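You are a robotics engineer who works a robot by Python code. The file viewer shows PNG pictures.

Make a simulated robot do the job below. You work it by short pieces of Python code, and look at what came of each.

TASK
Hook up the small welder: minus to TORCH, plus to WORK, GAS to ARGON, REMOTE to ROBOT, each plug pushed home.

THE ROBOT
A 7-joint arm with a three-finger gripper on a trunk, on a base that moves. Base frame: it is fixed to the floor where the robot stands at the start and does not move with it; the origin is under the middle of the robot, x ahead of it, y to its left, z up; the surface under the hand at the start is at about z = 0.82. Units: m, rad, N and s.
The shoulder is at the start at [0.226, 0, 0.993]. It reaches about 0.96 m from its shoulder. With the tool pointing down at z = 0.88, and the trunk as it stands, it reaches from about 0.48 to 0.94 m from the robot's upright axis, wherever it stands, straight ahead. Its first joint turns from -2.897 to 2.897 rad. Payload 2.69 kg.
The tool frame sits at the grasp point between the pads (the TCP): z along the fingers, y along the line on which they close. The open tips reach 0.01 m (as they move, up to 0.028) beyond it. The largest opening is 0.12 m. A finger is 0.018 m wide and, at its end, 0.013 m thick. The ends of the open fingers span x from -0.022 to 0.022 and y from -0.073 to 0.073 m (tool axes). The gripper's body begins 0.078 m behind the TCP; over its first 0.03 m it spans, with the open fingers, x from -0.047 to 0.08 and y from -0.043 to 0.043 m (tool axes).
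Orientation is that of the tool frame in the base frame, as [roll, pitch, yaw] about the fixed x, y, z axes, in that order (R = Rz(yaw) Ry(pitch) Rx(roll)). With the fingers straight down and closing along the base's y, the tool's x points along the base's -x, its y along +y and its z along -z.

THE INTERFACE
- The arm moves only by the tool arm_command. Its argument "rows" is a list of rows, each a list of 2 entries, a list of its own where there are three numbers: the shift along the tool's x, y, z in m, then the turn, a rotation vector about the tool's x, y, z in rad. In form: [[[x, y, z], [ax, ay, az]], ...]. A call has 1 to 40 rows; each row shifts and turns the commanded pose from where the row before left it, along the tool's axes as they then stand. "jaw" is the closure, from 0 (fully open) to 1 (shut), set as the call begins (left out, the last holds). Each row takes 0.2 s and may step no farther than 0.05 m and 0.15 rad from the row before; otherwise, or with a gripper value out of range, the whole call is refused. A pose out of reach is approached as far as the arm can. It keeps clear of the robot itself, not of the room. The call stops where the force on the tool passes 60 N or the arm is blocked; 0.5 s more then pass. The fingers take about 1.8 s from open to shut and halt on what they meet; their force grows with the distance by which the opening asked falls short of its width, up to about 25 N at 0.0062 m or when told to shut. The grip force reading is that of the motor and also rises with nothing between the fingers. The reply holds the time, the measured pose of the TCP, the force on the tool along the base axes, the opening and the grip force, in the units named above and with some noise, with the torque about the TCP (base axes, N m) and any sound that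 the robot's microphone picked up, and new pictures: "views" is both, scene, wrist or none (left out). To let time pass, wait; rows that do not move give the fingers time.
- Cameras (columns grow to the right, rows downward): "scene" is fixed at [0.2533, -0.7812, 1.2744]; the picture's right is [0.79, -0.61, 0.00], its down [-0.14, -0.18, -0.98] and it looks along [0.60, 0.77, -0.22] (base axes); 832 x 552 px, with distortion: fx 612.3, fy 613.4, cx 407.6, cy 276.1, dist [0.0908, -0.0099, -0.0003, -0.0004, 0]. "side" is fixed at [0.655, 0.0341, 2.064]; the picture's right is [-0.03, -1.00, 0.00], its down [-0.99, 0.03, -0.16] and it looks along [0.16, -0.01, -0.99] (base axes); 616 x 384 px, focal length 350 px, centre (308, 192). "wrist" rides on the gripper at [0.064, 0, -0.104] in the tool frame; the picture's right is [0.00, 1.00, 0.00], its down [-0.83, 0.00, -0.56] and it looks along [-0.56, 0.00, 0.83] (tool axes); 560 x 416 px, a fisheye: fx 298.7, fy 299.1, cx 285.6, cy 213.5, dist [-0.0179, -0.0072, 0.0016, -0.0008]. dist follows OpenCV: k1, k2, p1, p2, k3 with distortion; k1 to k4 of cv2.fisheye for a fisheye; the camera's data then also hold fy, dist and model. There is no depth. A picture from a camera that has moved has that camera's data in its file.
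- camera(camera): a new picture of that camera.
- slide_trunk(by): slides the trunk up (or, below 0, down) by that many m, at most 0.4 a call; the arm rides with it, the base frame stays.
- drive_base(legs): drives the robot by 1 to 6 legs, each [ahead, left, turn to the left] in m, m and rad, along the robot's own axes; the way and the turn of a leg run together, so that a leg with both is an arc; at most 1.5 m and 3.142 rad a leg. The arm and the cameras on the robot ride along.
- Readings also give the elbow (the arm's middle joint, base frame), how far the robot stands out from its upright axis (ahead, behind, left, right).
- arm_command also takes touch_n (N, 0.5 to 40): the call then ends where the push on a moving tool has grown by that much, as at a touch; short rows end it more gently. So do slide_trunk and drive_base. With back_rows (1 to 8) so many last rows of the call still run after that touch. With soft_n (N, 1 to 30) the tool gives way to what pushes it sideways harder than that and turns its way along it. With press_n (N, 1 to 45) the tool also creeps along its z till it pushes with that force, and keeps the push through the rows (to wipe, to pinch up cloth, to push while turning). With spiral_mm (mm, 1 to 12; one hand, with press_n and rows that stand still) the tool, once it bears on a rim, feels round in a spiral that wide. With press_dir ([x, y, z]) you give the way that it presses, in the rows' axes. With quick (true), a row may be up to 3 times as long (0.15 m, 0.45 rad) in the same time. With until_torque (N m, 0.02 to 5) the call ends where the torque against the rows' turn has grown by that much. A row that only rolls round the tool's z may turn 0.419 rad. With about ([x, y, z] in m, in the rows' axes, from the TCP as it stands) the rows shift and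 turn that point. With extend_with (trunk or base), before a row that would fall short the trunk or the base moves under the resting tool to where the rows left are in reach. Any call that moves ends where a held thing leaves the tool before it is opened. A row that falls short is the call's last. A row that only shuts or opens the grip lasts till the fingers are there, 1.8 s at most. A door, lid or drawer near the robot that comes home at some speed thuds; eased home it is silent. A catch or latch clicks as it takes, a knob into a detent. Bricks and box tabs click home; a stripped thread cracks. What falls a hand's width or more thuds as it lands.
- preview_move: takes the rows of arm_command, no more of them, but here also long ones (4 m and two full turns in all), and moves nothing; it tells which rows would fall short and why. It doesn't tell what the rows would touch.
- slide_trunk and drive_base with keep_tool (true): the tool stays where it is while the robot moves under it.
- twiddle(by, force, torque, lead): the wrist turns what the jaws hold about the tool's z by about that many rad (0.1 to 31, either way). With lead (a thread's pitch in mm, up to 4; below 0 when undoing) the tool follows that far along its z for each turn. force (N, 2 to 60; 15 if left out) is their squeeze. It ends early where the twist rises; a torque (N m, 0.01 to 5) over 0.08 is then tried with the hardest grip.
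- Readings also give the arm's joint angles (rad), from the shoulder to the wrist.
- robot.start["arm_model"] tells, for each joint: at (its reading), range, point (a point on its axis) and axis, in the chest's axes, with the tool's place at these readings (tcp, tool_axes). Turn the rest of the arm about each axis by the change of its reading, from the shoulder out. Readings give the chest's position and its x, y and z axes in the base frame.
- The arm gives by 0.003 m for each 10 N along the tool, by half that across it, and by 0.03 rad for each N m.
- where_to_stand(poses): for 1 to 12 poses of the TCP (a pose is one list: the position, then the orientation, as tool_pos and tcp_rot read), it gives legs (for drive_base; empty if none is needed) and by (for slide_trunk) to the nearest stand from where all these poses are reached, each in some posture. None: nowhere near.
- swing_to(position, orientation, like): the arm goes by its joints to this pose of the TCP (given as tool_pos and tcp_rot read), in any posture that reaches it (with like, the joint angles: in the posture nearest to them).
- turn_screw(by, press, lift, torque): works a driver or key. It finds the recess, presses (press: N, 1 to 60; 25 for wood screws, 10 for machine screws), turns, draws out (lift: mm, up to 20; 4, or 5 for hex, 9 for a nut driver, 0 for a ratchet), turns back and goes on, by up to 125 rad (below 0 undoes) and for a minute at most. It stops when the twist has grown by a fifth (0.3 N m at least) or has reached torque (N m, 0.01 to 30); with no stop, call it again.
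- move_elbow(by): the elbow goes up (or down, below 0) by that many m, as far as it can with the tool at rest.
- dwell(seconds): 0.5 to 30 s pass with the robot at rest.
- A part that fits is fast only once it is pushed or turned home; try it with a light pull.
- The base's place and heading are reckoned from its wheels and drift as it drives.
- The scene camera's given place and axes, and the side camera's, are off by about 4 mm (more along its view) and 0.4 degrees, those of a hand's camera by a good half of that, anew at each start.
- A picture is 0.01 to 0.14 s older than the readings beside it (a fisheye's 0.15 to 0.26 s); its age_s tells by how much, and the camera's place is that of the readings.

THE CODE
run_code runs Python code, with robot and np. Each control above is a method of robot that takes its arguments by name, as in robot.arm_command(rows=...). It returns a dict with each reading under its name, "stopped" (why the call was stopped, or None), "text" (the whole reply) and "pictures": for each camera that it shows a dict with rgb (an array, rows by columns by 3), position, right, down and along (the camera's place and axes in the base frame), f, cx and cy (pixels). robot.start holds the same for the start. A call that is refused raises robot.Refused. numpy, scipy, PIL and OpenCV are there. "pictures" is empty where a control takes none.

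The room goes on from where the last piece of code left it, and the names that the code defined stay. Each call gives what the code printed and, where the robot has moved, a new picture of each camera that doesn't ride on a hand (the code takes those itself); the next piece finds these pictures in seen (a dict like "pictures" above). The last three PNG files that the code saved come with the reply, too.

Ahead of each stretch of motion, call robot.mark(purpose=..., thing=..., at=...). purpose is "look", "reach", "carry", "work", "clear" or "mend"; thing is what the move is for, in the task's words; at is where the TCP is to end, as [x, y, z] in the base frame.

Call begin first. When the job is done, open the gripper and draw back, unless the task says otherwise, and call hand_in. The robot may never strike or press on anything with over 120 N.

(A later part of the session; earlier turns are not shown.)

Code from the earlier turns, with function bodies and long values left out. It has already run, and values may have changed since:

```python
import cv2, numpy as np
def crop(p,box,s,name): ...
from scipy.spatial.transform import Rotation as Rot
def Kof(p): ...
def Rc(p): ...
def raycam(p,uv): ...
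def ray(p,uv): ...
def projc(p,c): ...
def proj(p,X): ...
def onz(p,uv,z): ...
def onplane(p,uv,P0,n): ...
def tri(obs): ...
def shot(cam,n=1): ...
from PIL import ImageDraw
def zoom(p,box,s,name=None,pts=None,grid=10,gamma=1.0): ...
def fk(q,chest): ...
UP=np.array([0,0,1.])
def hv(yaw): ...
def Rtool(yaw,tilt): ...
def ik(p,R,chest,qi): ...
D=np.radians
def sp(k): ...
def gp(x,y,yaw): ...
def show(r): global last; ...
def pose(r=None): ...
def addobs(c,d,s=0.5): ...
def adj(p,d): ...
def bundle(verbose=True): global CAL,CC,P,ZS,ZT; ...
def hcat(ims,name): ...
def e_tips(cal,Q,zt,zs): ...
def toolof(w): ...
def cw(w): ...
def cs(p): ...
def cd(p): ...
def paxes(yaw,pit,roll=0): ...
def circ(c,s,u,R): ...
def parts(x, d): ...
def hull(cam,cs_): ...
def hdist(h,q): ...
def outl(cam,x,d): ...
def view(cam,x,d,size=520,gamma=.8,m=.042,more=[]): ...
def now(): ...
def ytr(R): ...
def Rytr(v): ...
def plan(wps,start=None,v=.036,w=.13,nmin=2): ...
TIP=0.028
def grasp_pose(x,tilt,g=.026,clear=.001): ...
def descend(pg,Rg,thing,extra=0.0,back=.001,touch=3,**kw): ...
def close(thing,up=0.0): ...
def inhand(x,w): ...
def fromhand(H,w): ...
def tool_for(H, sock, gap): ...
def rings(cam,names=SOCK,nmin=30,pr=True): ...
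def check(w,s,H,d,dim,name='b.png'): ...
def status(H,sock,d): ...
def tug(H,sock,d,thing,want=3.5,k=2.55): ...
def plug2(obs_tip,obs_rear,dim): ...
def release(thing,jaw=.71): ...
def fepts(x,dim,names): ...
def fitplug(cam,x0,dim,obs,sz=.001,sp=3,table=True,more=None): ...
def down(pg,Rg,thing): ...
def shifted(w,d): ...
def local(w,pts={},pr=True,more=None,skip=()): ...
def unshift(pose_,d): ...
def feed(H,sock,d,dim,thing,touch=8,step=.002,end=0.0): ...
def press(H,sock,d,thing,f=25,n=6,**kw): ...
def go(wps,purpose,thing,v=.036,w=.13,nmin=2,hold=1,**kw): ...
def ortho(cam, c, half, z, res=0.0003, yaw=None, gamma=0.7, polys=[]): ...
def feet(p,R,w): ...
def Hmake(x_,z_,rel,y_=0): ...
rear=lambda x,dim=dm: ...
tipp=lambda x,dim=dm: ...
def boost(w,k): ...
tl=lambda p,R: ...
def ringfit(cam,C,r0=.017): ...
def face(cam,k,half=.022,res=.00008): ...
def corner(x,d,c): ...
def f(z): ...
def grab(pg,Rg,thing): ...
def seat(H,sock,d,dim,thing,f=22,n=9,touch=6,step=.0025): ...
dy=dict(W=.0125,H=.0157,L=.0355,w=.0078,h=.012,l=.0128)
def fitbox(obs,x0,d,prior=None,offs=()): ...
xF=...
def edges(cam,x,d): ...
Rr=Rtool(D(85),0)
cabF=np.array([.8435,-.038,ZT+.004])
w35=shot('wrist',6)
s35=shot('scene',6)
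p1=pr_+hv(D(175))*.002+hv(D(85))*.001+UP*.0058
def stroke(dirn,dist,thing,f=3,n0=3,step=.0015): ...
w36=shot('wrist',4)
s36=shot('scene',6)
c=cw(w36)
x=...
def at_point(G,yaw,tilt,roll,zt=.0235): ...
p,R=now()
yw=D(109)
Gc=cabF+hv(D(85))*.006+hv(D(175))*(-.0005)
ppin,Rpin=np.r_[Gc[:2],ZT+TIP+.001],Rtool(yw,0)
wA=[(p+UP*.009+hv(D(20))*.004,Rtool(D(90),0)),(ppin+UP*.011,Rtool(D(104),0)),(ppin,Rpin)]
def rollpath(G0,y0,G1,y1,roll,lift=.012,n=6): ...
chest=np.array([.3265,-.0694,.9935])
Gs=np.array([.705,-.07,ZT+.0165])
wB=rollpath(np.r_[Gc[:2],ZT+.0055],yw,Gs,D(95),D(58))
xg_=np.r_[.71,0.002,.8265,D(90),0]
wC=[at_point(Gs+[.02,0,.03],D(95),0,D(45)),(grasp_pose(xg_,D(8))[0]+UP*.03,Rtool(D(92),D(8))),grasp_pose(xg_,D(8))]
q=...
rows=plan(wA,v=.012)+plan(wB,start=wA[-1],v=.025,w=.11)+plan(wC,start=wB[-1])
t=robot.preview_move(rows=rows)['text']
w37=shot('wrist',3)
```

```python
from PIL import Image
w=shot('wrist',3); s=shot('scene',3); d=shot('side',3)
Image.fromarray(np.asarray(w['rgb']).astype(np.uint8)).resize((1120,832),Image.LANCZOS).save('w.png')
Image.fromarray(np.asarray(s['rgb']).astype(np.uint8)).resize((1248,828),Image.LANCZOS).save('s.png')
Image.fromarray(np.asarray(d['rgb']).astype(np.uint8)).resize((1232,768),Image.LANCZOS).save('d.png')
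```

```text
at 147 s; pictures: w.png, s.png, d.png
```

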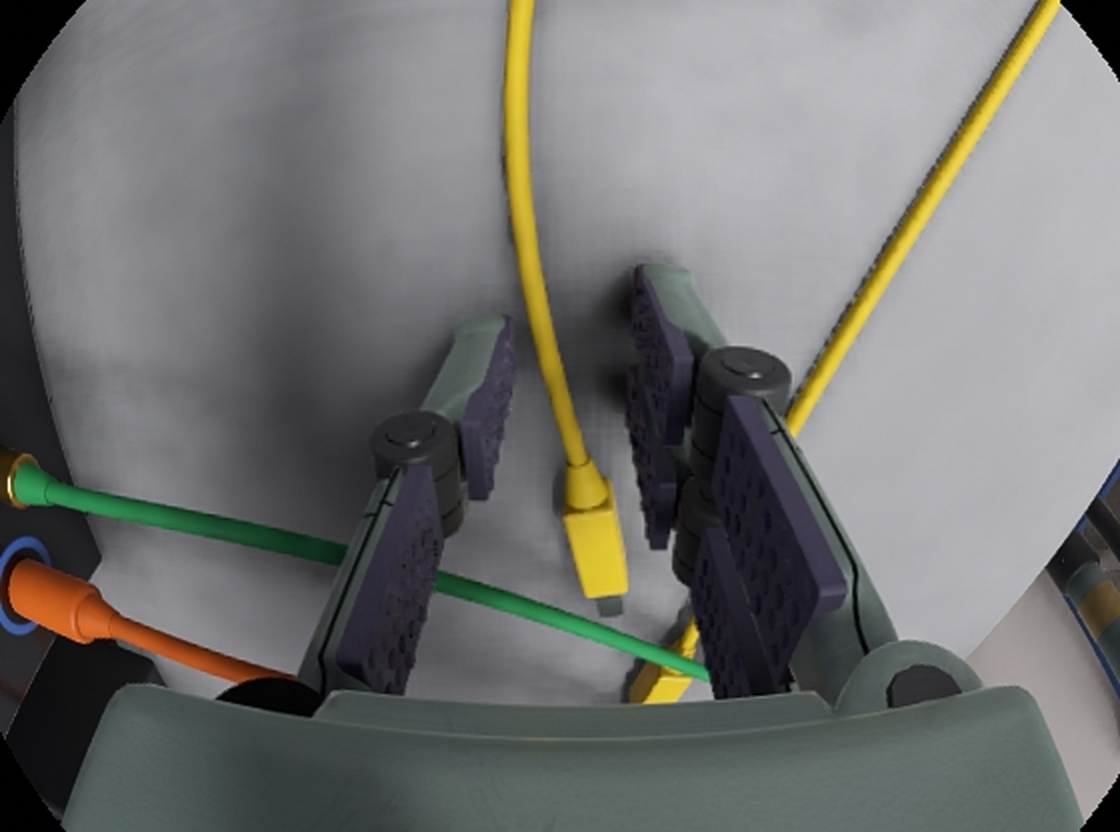

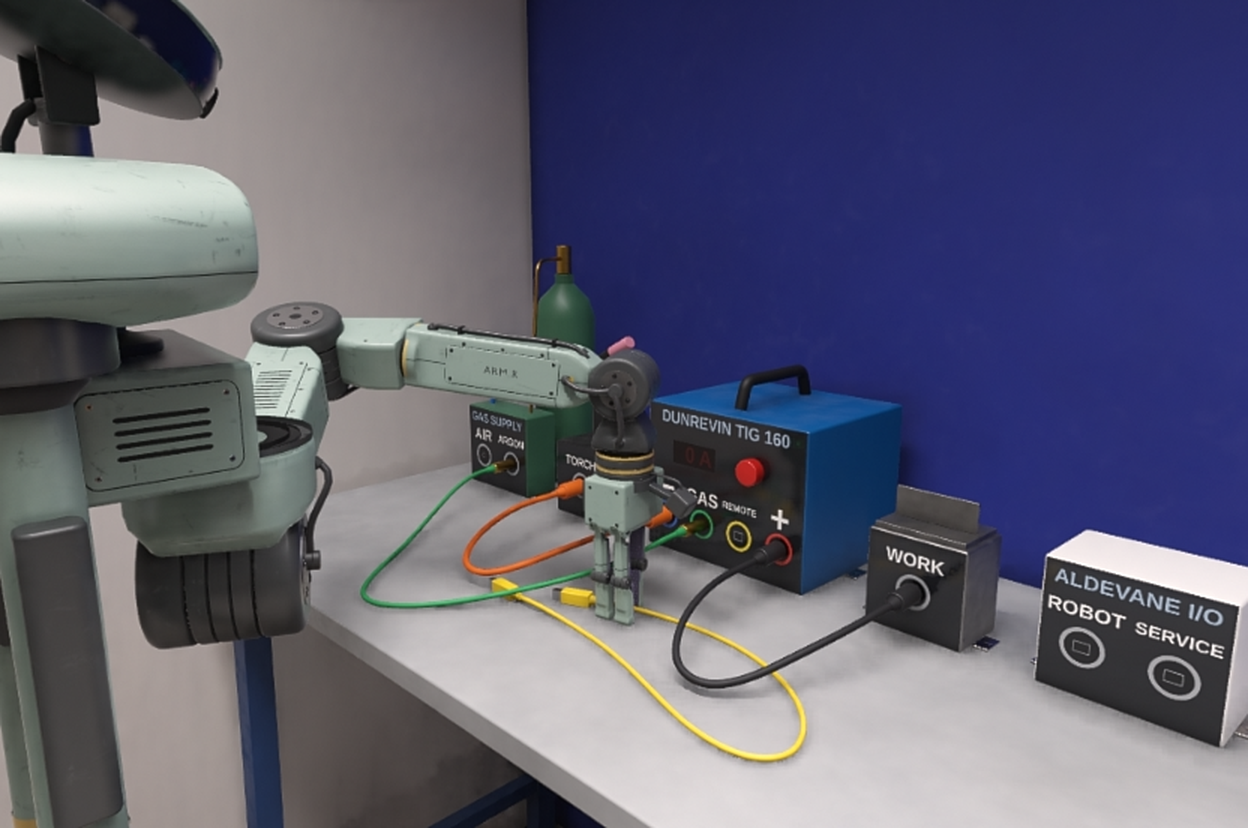

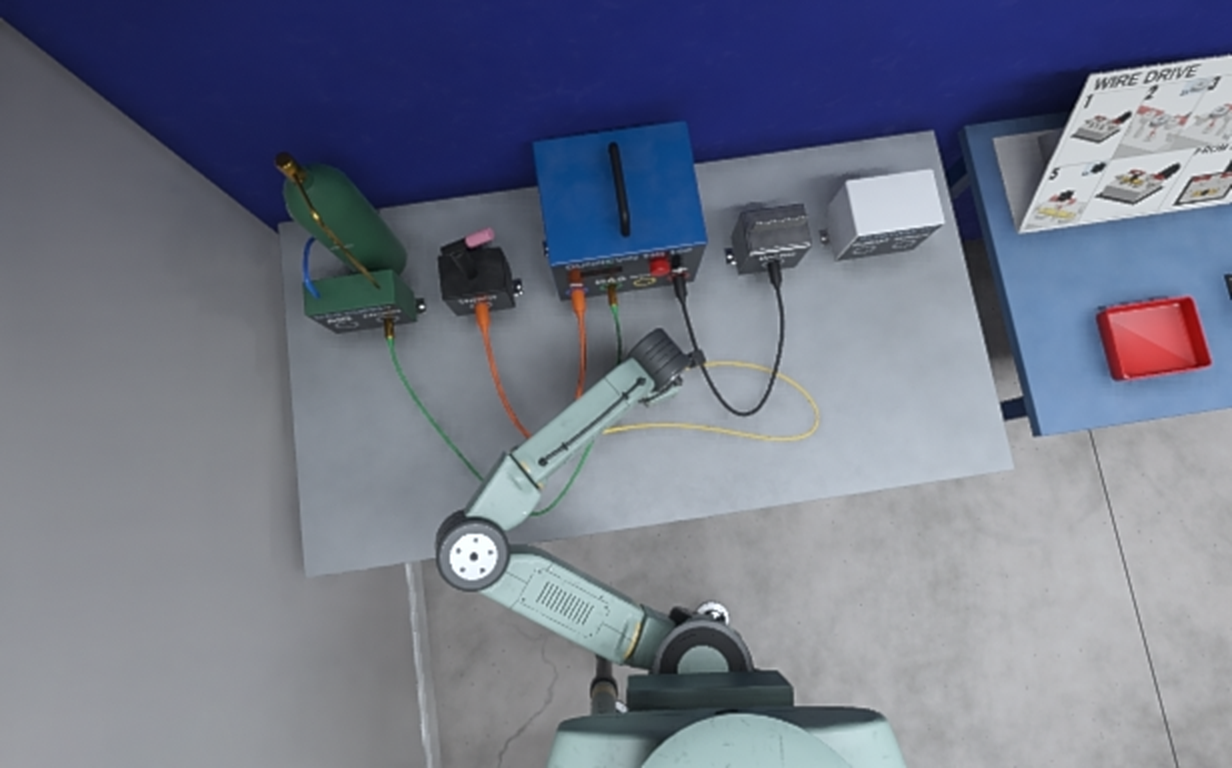

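```python
close('yellow REMOTE-ROBOT lead, cable behind its plug')
w=shot('wrist',3); s=shot('scene',3)
p,R=now(); print(p,np.degrees(ytr(R)))
u=proj(cs(s),p).astype(int)
hcat([zoom(w,(200,110,380,340),4,None,gamma=.7),zoom(s,(u[0]-60,u[1]-40,u[0]+40,u[1]+40),9,None,gamma=.7)],'a.png')
```

```text
time_s: 147.6 | tool_pos: [0.8443, -0.0299, 0.8489] | tcp_rot: [-3.14, 0.0, -1.237] | ft_force: [-0.4, -0.5, 0.7] | mean force: [-0.29, -0.33, 0.16] | moment: [0.01, 0.0, 0.0] | gripper_width: 0.0041 | grasp_force: 24.9 | joint angles: [-1.159, 1.883, 1.51, 2.063, -1.874, -1.475, -2.803] | elbow: [0.5964, 0.2312, 1.1062] | joints allow a turn about the tool's z of: [5.76, -0.175] | robot x, y, heading: [0.1983, -0.0695, 0.003] | chest position: [0.3272, -0.0694, 0.9945]
[ 0.8458 -0.0313  0.8498] [109.1532  -0.1146  -0.0455]
at 148 s; pictures: scene, side, a.png
```

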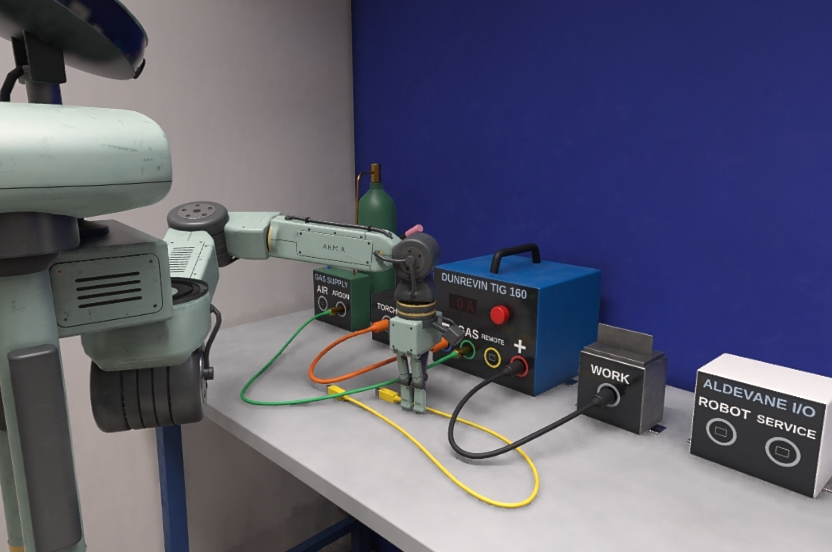

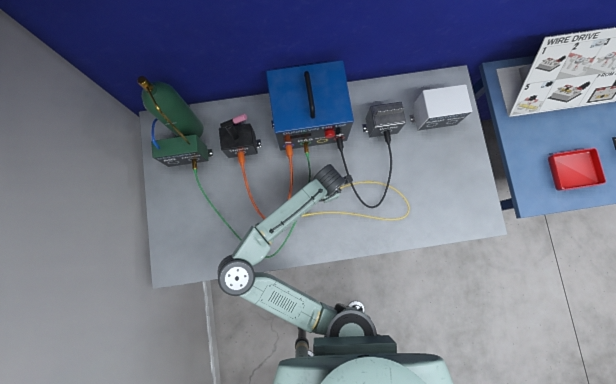

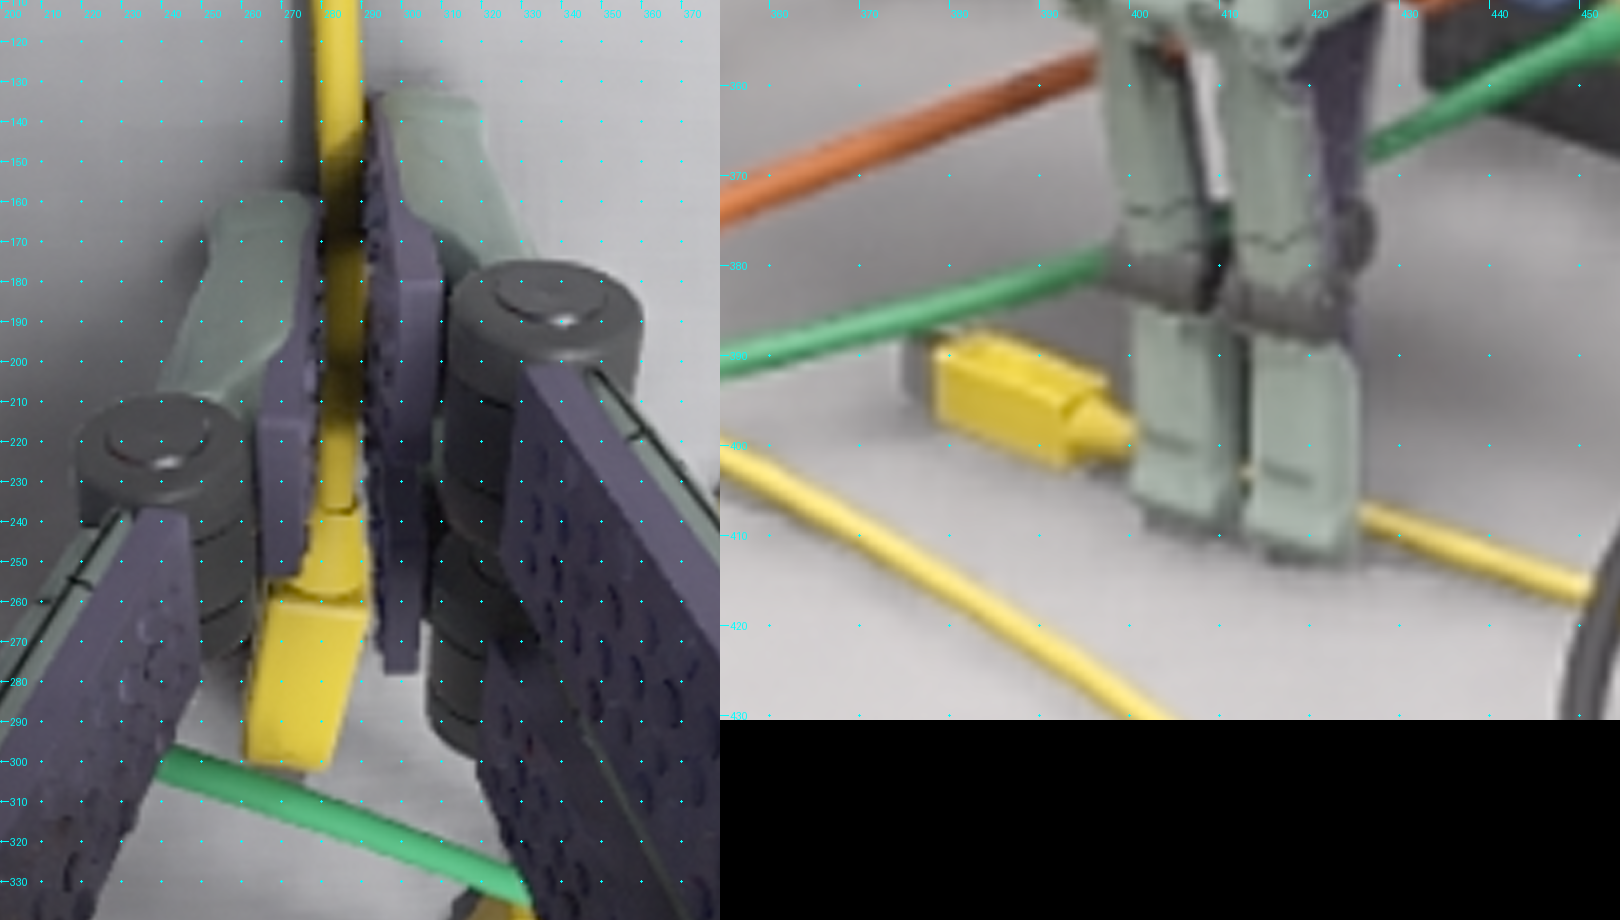

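```python
for a,b in wB: print(a.round(4),np.degrees(ytr(b)).round(1))
go(wB,'carry','yellow ROBOT plug, rolled onto its wide side',v=.025,w=.11,hold=2)
w=shot('wrist',3); s=shot('scene',3)
p,R=now(); u=proj(cs(s),p).astype(int)
hcat([zoom(w,(200,110,380,340),4,None,gamma=.7),zoom(s,(u[0]-70,u[1]-40,u[0]+30,u[1]+40),9,None,gamma=.7)],'a.png')
```

```text
[ 0.8266 -0.0369  0.8598] [107.1  -0.    3.3]
[ 0.7857 -0.0482  0.8685] [102.7  -0.   10. ]
[ 0.7428 -0.0607  0.871 ] [98.   0.  19.1]
[ 0.7186 -0.0684  0.8674] [95.2  0.  30.3]
[ 0.7211 -0.0686  0.8598] [95.   0.  43.3]
[ 0.7249 -0.0683  0.8492] [95. -0. 58.]
time_s: 150.7 | tool_pos: [0.7246, -0.0661, 0.8473] | tcp_rot: [2.132, 0.001, -1.489] | ft_force: [0.9, 0.2, 0.7] | mean force: [-0.27, -0.1, -0.33] | moment: [0.04, 0.0, 0.02] | gripper_width: 0.0041 | grasp_force: 24.5 | joint angles: [-0.913, 1.806, 1.815, 1.82, -2.553, -1.904, -2.527] | elbow: [0.668, 0.1873, 1.0679] | joints allow a turn about the tool's z of: [5.585, -0.698] | robot x, y, heading: [0.1983, -0.0695, 0.003] | chest position: [0.3253, -0.0688, 0.994]
15 rows; now [ 0.7236 -0.0668  0.8478] [94.98  0.16 57.74] err mm [-1.2  1.5 -1.4] deg [-0.02  0.16 -0.26]
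at 151 s; pictures: scene, side, a.png
```

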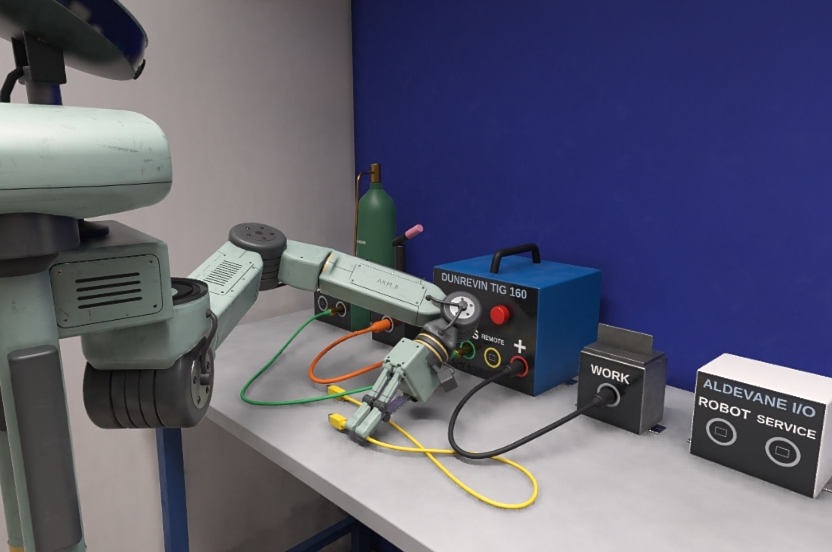

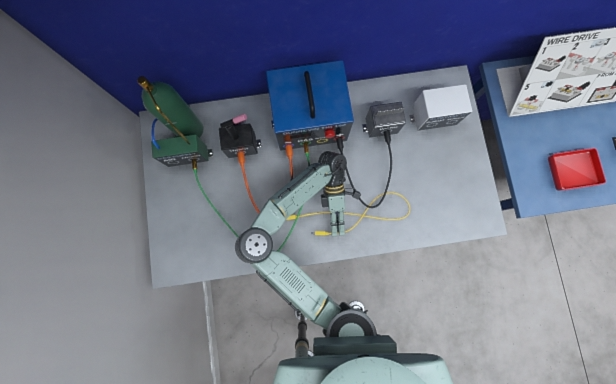

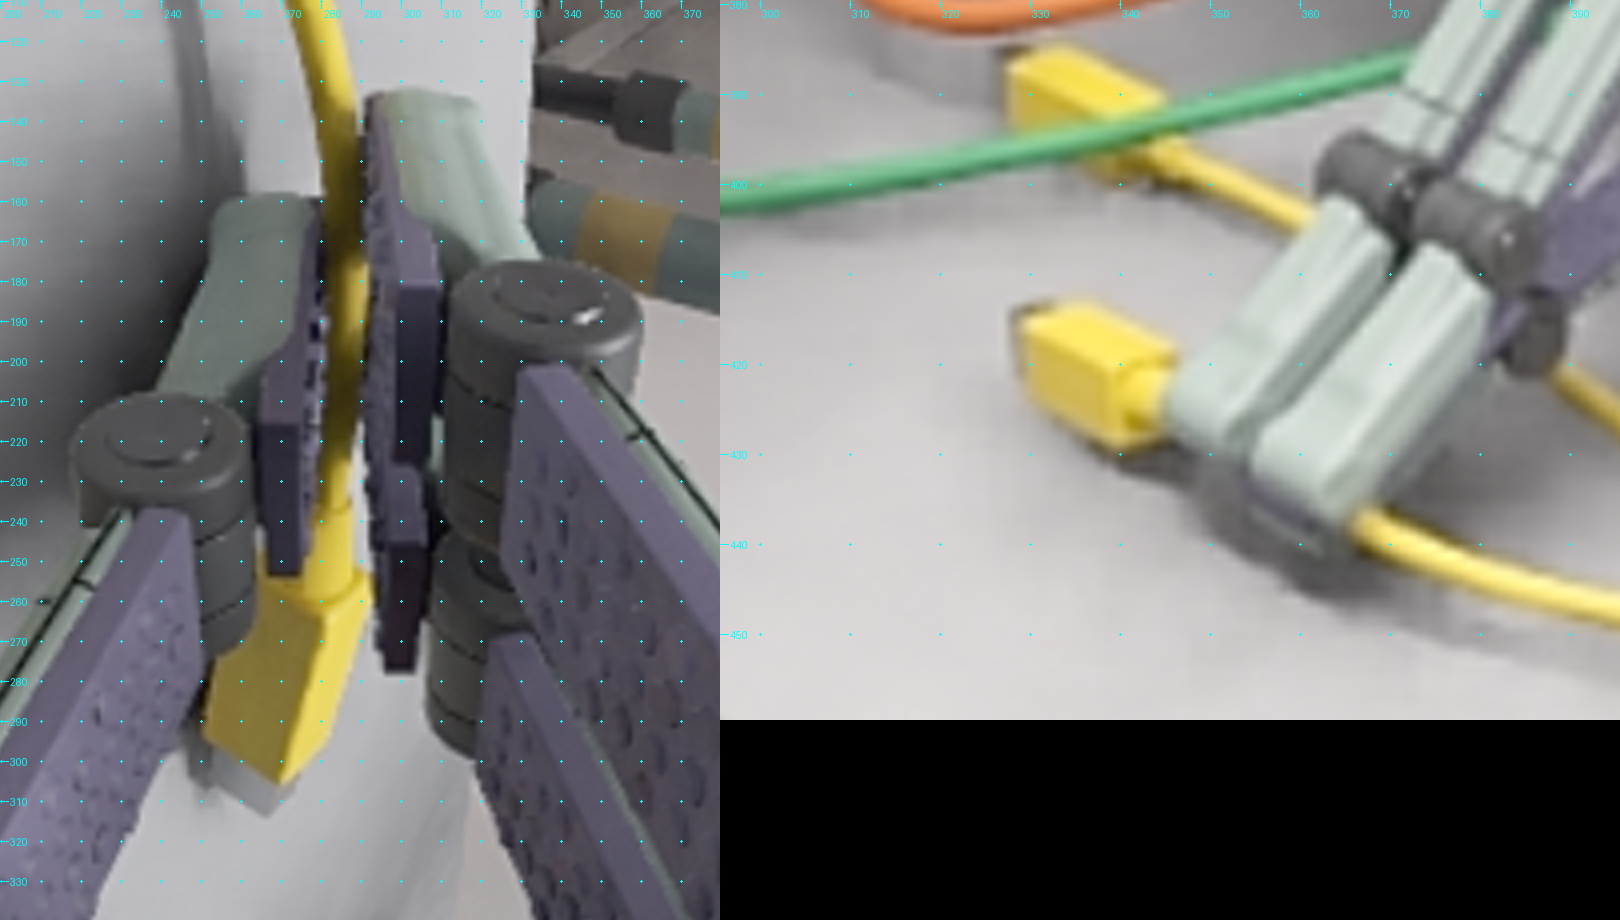

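```python
w=shot('wrist',6); s=shot('scene',8)
hcat([zoom(w,(235,225,310,325),9,None,gamma=1.4,grid=5),zoom(s,(322,406,356,438),26,None,gamma=1.6,grid=2)],'a.png')
Image.fromarray(w['rgb']).resize((1120,832),Image.LANCZOS).save('w.png')
```

```text
at 151 s; pictures: a.png, w.png
```

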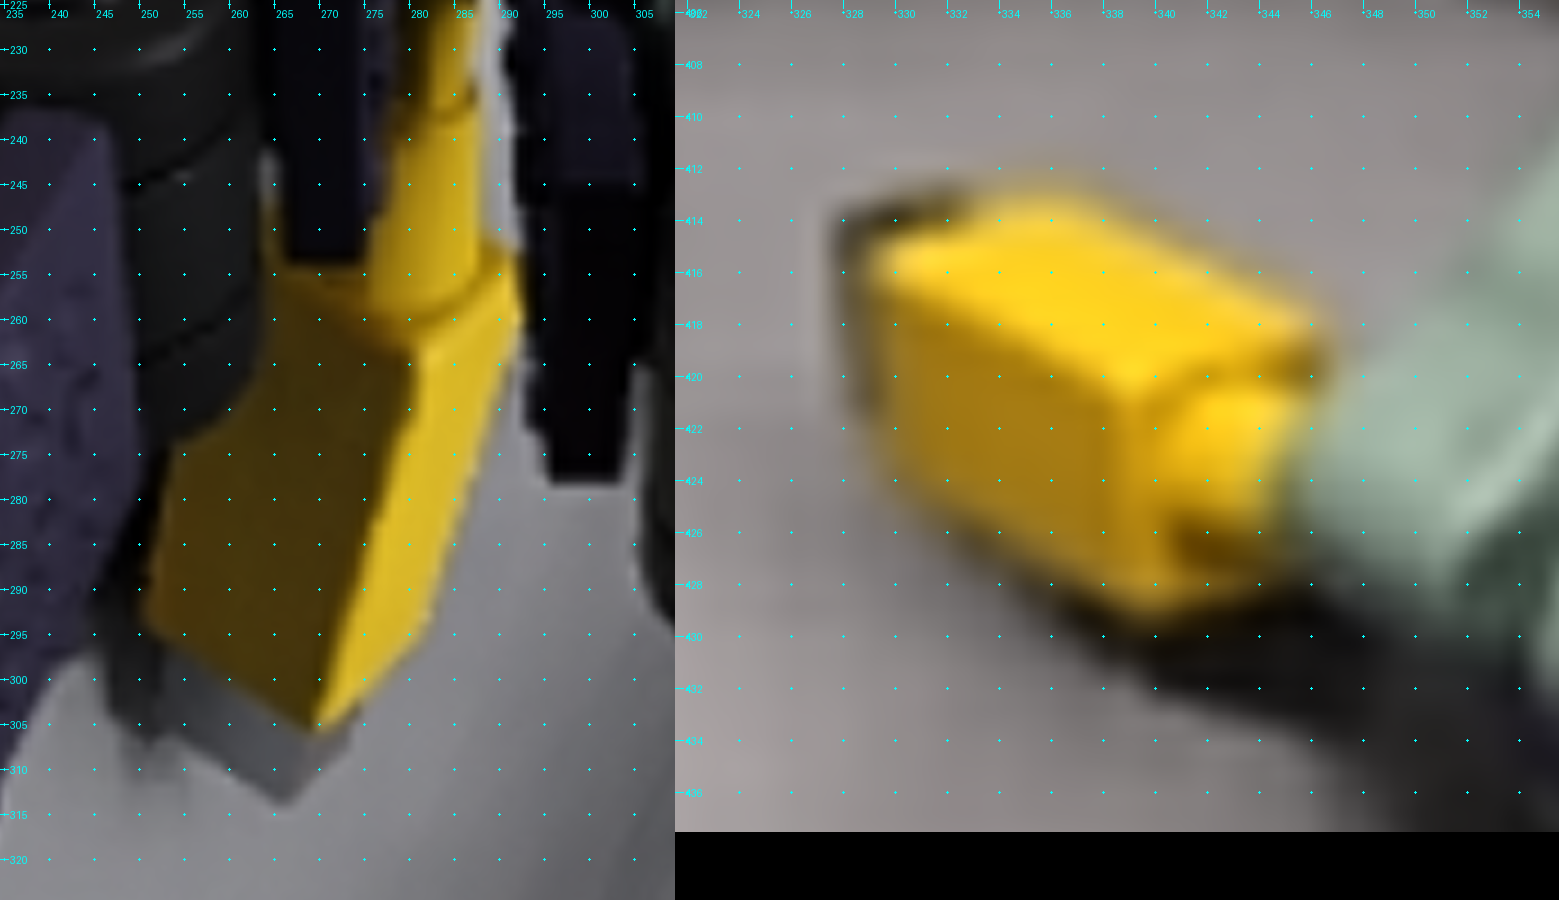

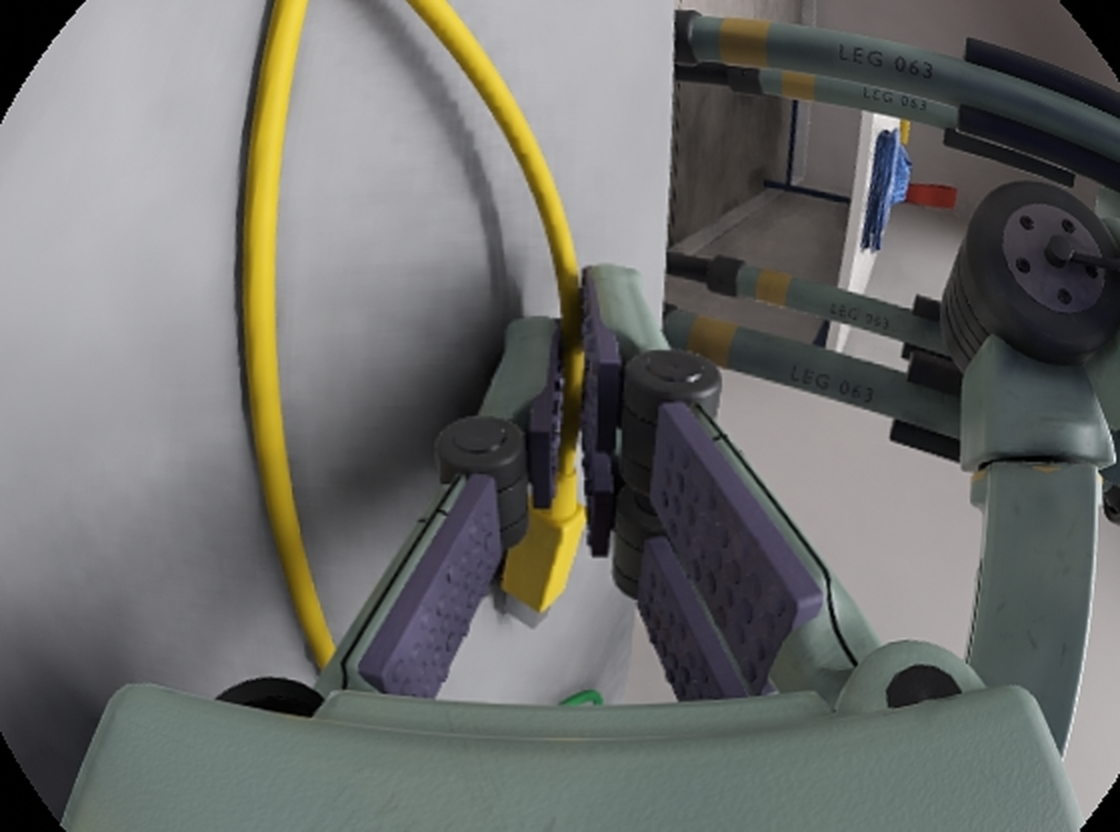

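```python
W_=cw(w); S_=cs(s)
obs=[(W_,('b',0,-1,1),(269.7,306.3),1),(W_,('b',0,1,1),(281.8,295.5),1),(W_,('b',0,-1,-1),(250.3,294),1),(W_,('b',1,-1,1),(281.5,263.5),1),(W_,('b',1,1,1),(293,253),1.5),(W_,('n',1,-1,1),(266,314),1),(W_,('n',1,1,1),(273.3,307.5),1),
(S_,('b',0,1,1),(329,415.3),.7),(S_,('b',1,1,1),(339,420.7),.7),(S_,('b',1,1,-1),(339.5,429.7),.7),(S_,('b',1,-1,1),(346.7,418),.7),(S_,('b',0,-1,1),(336.5,412.6),.7),(S_,('b',0,1,-1),(329.6,424.3),.7)]
x=fitbox(obs,np.r_[.70,.005,ZT+.008,95*D,-.1,0],dy)
print('corner z-ZT mm',[round((corner(x,dy,c)[2]-ZT)*1e3,1) for c in [('b',0,1,-1),('b',0,-1,-1),('b',1,1,-1),('b',1,-1,-1),('n',1,1,-1),('n',1,-1,-1)]])
hcat([zoom(w,(235,225,310,325),9,None,gamma=1.,grid=5,pts=edges(W_,x,dy)),zoom(s,(322,406,356,438),26,None,gamma=1.,grid=2,pts=edges(S_,x,dy))],'a.png')
print(inhand(x,w))
```

```text
Traceback (most recent call last):
  File "code74", line 4, in <module>
    x=fitbox(obs,np.r_[.70,.005,ZT+.008,95*D,-.1,0],dy)
                                        ~~^~
TypeError: unsupported operand type(s) for *: 'int' and 'numpy.ufunc'
at 151 s; pictures: none, as the robot has not moved
```

```python
x=fitbox(obs,np.r_[.70,.005,ZT+.008,D(95),-.1,0],dy)
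print('corner z-ZT mm',[round((corner(x,dy,c)[2]-ZT)*1e3,1) for c in [('b',0,1,-1),('b',0,-1,-1),('b',1,1,-1),('b',1,-1,-1),('n',1,1,-1),('n',1,-1,-1)]])
hcat([zoom(w,(235,225,310,325),9,None,gamma=1.,grid=5,pts=edges(W_,x,dy)),zoom(s,(322,406,356,438),26,None,gamma=1.,grid=2,pts=edges(S_,x,dy))],'a.png')
print(inhand(x,w))
```

```text
fit [0.7073 0.008  0.8273] [87.53 -8.38 -0.41] res [ 0.3 -0.1 -0.6 -0.6 -1.1 -1.2 -0.4 -0.5  0.2 -0.6  0.4  1.1 -0.1  0.7 -0.6 -0.9  0.2 -1.3  0.9 -0.  -0.7 -0.5 -1.4 -0.  -0.1 -0.1]
corner z-ZT mm [np.float64(-0.7), np.float64(-0.6), np.float64(4.5), np.float64(4.5), np.float64(-0.7), np.float64(-0.7)]
(array([-0.0758, -0.012 ,  0.0194]), array([[-0.981 , -0.1263, -0.147 ],
       [-0.1918,  0.5233,  0.8303],
       [-0.028 ,  0.8427, -0.5376]]))
at 151 s; pictures: a.png
```

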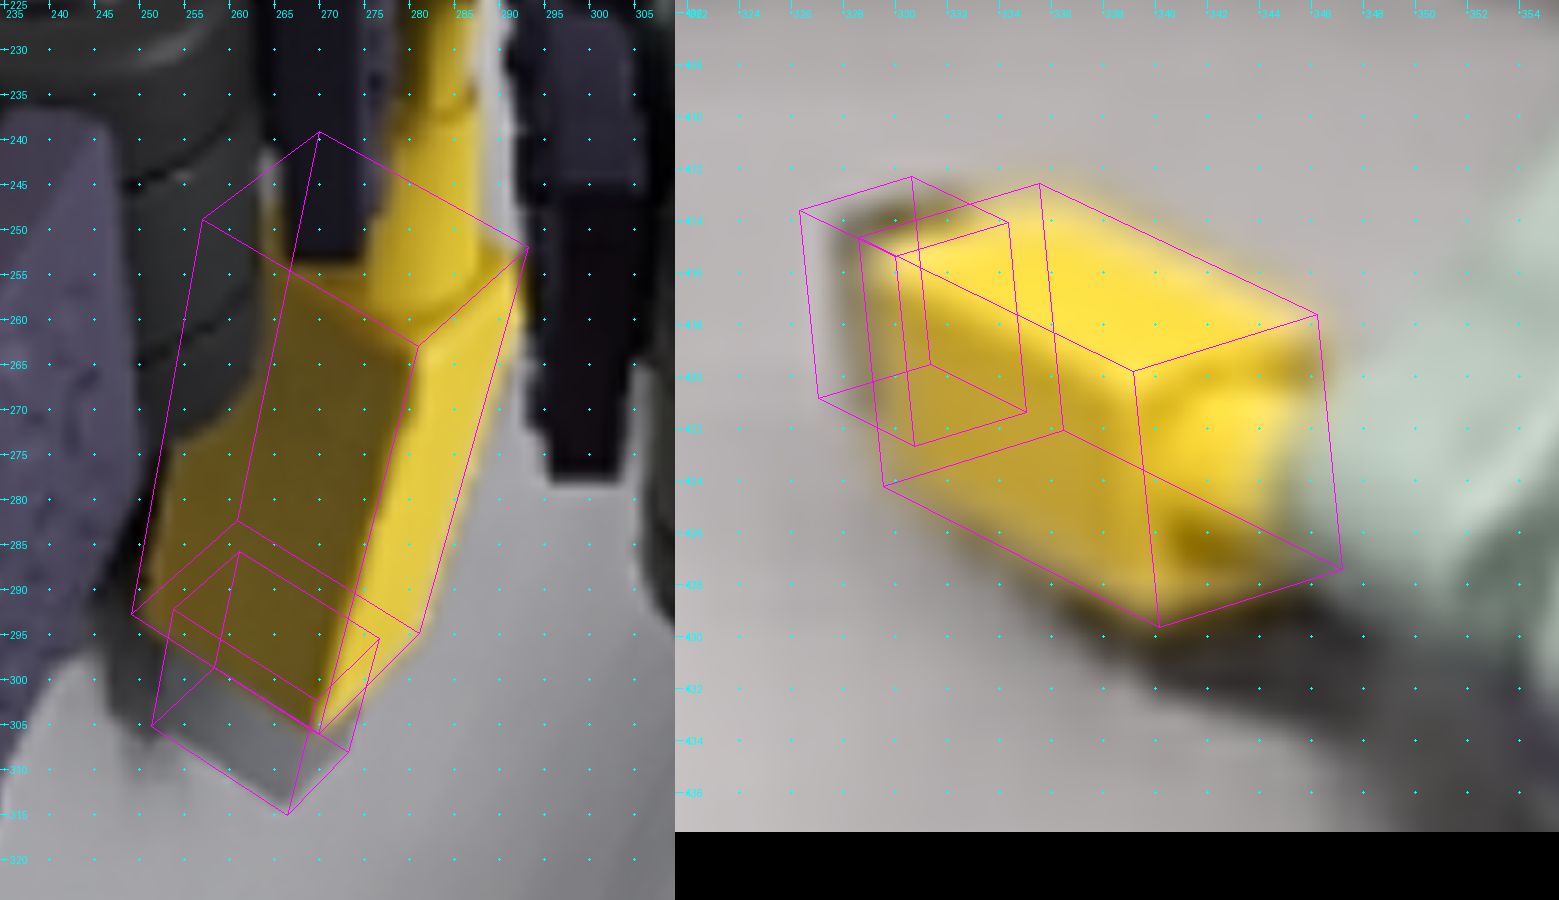

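```python
import time
s=shot('scene',4); d=shot('side',4)
hcat([ortho(cs(s),(.85,-.18),.36,ZT+.003,res=.0009),ortho(cd(d),(.85,-.18),.36,ZT+.003,res=.0009)],'a.png')
zoom(s,(400,400,560,520),7,'b.png',grid=0)
print([j['range'] for j in robot.start['arm_model']['joints']] if 'joints' in robot.start['arm_model'] else robot.start['arm_model'])
```

```text
{'at': [-1.62473, 1.86104, 1.27043, 1.35385, -1.80519, -1.91532, 0.1857], 'range': [[-2.86234, 2.86234], [-1.15192, 2.16421], [-2.56563, 2.56563], [0.03491, 2.56563], [-2.86234, 2.86234], [-2.00713, 2.00713], [-3.00197, 3.00197]], 'point': [[0.1, 0.0, 0.1], [0.1, 0.0, 0.0], [0.0944, 0.1033, 0.0309], [0.1152, 0.3433, 0.113], [0.2127, 0.3965, 0.1597], [0.4391, 0.439, 0.2426], [0.4391, 0.439, 0.1726]], 'axis': [[0.0, 0.0, -1.0], [0.9985, 0.054, 0.0], [-0.0517, 0.9568, 0.2862], [0.2807, 0.289, -0.9153], [0.9248, 0.1736, 0.3384], [0.1845, -0.9828, 0.0001], [0.0007, 0.0001, -1.0]], 'slides': [False, False, False, False, False, False, False], 'tcp': [0.4392, 0.439, 0.0072], 'tool_axes': [[-1.0, 0.0001, -0.0007], [0.0001, 1.0, 0.0001], [0.0007, 0.0001, -1.0]]}
at 151 s; pictures: a.png, b.png
```

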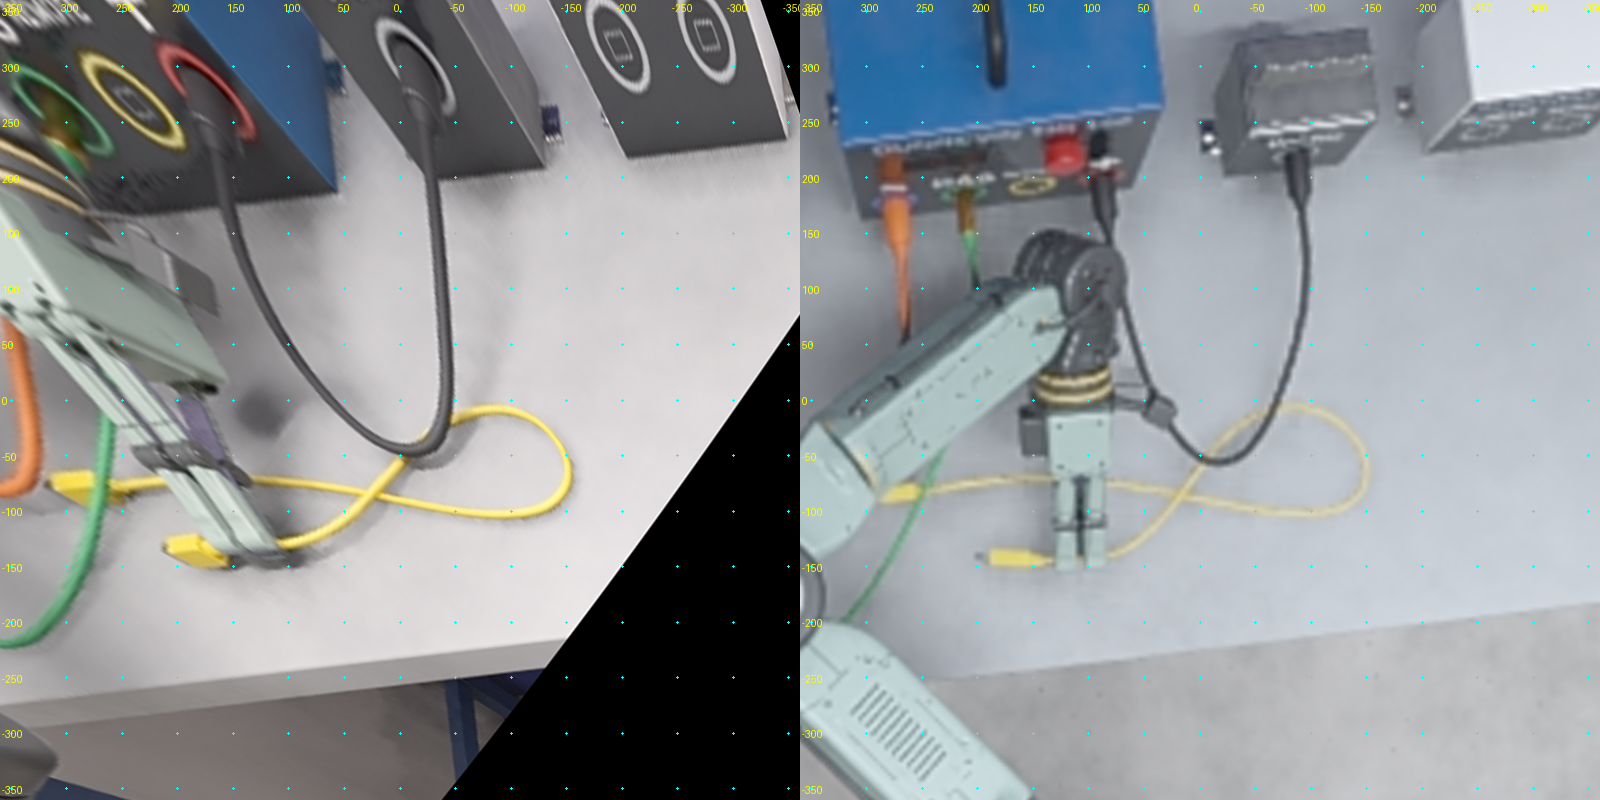

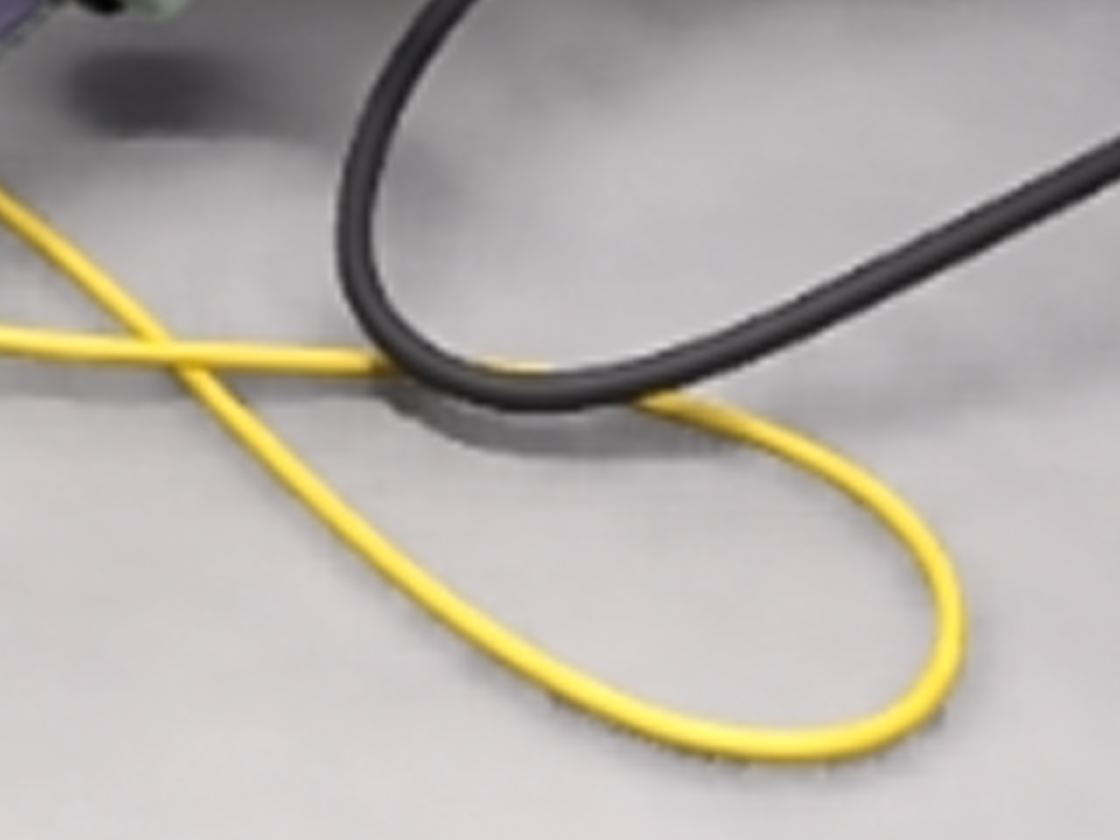

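```python
from scipy.interpolate import CubicSpline
from scipy.optimize import minimize
def resamp(pts,ds):
    pts=np.array(pts); t=np.r_[0,np.cumsum(np.linalg.norm(np.diff(pts,axis=0),axis=1))]; Y=CubicSpline(t,pts)(np.linspace(0,t[-1],2000))
    t=np.r_[0,np.cumsum(np.linalg.norm(np.diff(Y,axis=0),axis=1))]; n=int(round(t[-1]/ds)); tt=np.linspace(0,t[-1],n+1)
    return np.array([np.interp(tt,t,Y[:,k]) for k in range(3)]).T,t[-1]/n
def simlead(X,ds,ends,Lg=.08,mu=.5,mplug=12,fix0=False):
    # units: ds, node weight 1; ends: list of (G, heading)
    X=X.copy(); X[:,2]-=ZT+.0023; X/=ds; n=len(X); kb=(Lg/ds)**3; ks=3000.; kc=3000.; m=np.ones(n); m[:3]+=mplug/3
    D2=np.diff(np.eye(n),2,axis=0); KB=np.kron(kb*D2.T@D2,np.eye(3)); N=m.copy(); out=[]
    free=np.ones((n,3),bool); free[-2:]=False
    if fix0: free[:2]=False
    free=free.ravel()
    def EGH(X,X0,N,hess=True):
        x=X.ravel(); g=(KB@x).reshape(n,3); E=.5*x@KB@x+m@X[:,2]; g[:,2]+=m
        e=np.diff(X,axis=0); l=np.linalg.norm(e,axis=1); t=e/l[:,None]; E+=.5*ks*((l-1)**2).sum(); f=ks*(l-1)[:,None]*t; g[1:]+=f; g[:-1]-=f
        pen=np.minimum(X[:,2],0); E+=.5*kc*pen@pen; g[:,2]+=kc*pen
        u=(X-X0)[:,:2]; r=np.sqrt((u**2).sum(1)+.003**2); E+=mu*N@r; g[:,:2]+=(mu*N/r)[:,None]*u
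        if not hess: return E
        H=KB.copy()
        for i in range(n-1):
            B=ks*np.outer(t[i],t[i])+max(0,ks*(l[i]-1))*np.eye(3); a=slice(3*i,3*i+3); b=slice(3*i+3,3*i+6); H[a,a]+=B;H[b,b]+=B;H[a,b]-=B;H[b,a]-=B
        H[np.diag_indices(3*n)]+=np.c_[mu*N/r,mu*N/r,kc*(X[:,2]<1e-4)].ravel()+.02
        return E,g.ravel(),H
    for G,a in ends:
        X0=X.copy(); g_=(np.array(G)-[0,0,ZT+.0023])/ds; X[-1]=g_; X[-2]=g_-a
        for it in range(40):
            E,g,H=EGH(X,X0,N); st=np.zeros(3*n); st[free]=-np.linalg.solve(H[np.ix_(free,free)],g[free]); st=st.reshape(n,3); al=1
            while EGH(X+al*st,X0,N,False)>E and al>1e-3: al*=.5
            X=X+al*st
            if abs(al*st).max()<5e-4: break
        N=.5*N+.5*kc*np.maximum(-X[:,2],0); out.append(X*ds+[0,0,ZT+.0023])
    return out
def poses_of(rows,start):
    p,R=start; o=[]
    for sft,rv in rows: p=p+R@np.array(sft); R=R@Rot.from_rotvec(rv).as_matrix(); o.append((p,R))
    return o
def drawsim(out,name,every=12,c=(.85,-.18)):
    im=ortho(cd(d),c,.4,ZT+.003,res=.001); dr=ImageDraw.Draw(im); im2=Image.new('RGB',(800,800),(230,230,230)); d2=ImageDraw.Draw(im2)
    idx=list(range(0,len(out),every))+[len(out)-1]
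    for k in idx:
        t=k/len(out); col=(int(255*t),40,int(255*(1-t))); X=out[k]
        dr.line([((.4-(q[1]-c[1]))*1000,(.4-(q[0]-c[0]))*1000) for q in X],fill=col,width=2); d2.line([((.4-(q[1]-c[1]))*1000,700-(q[2]-ZT)*1000) for q in X],fill=col,width=2)
    hcat([im,im2],name)
ypts=[(.765,.11,.828),(.767,.074,.827),(.780,-.036,.823),(.7645,-.162,.823),(.747,-.261,.823),(.757,-.31,.823),(.789,-.33,.823),(.8275,-.31,.823),(.844,-.2655,.823),(.8275,-.216,.824),(.796,-.1845,.826),(.7465,-.1485,.83),(.7195,-.1215,.834),(.7095,-.097,.836),(.705,-.07,.8368)]
XY,dsy=resamp(ypts,.02); print(len(XY),dsy)
wD=[at_point(G,D(y),D(t),D(r)) for G,y,t,r in [((.695,-.09,.93),95,8,30),((.69,-.18,1.05),88,25,0),((.73,-.33,1.10),55,45,0),((.84,-.43,1.02),12,45,0),((.885,-.443,.88),7,8,0)]]
st=now(); ps=poses_of(plan(wD,start=st,v=.008,w=.04),st); t0=time.time()
out=simlead(XY,dsy,[(p+R[:,2]*.0235,-R[:,0]) for p,R in ps]); print(len(out),time.time()-t0); drawsim(out,'a.png',10)
rows=plan(wD); print(len(rows)); print(robot.preview_move(rows=rows)['text'])
```

```text
41 0.020249559399567456
97 1.1670536994934082
28
would fall short: row 9, 10, 11, 12, 13, 14, 15 (row 9: joint 2, 6, 7 at its end (1 is at the shoulder); short by 0.023 m and 0.087 rad; another posture of the arm reaches the last pose; with extend_with the robot looks for a place from which the rows are in reach)
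at 151 s; pictures: scene, side, a.png
```

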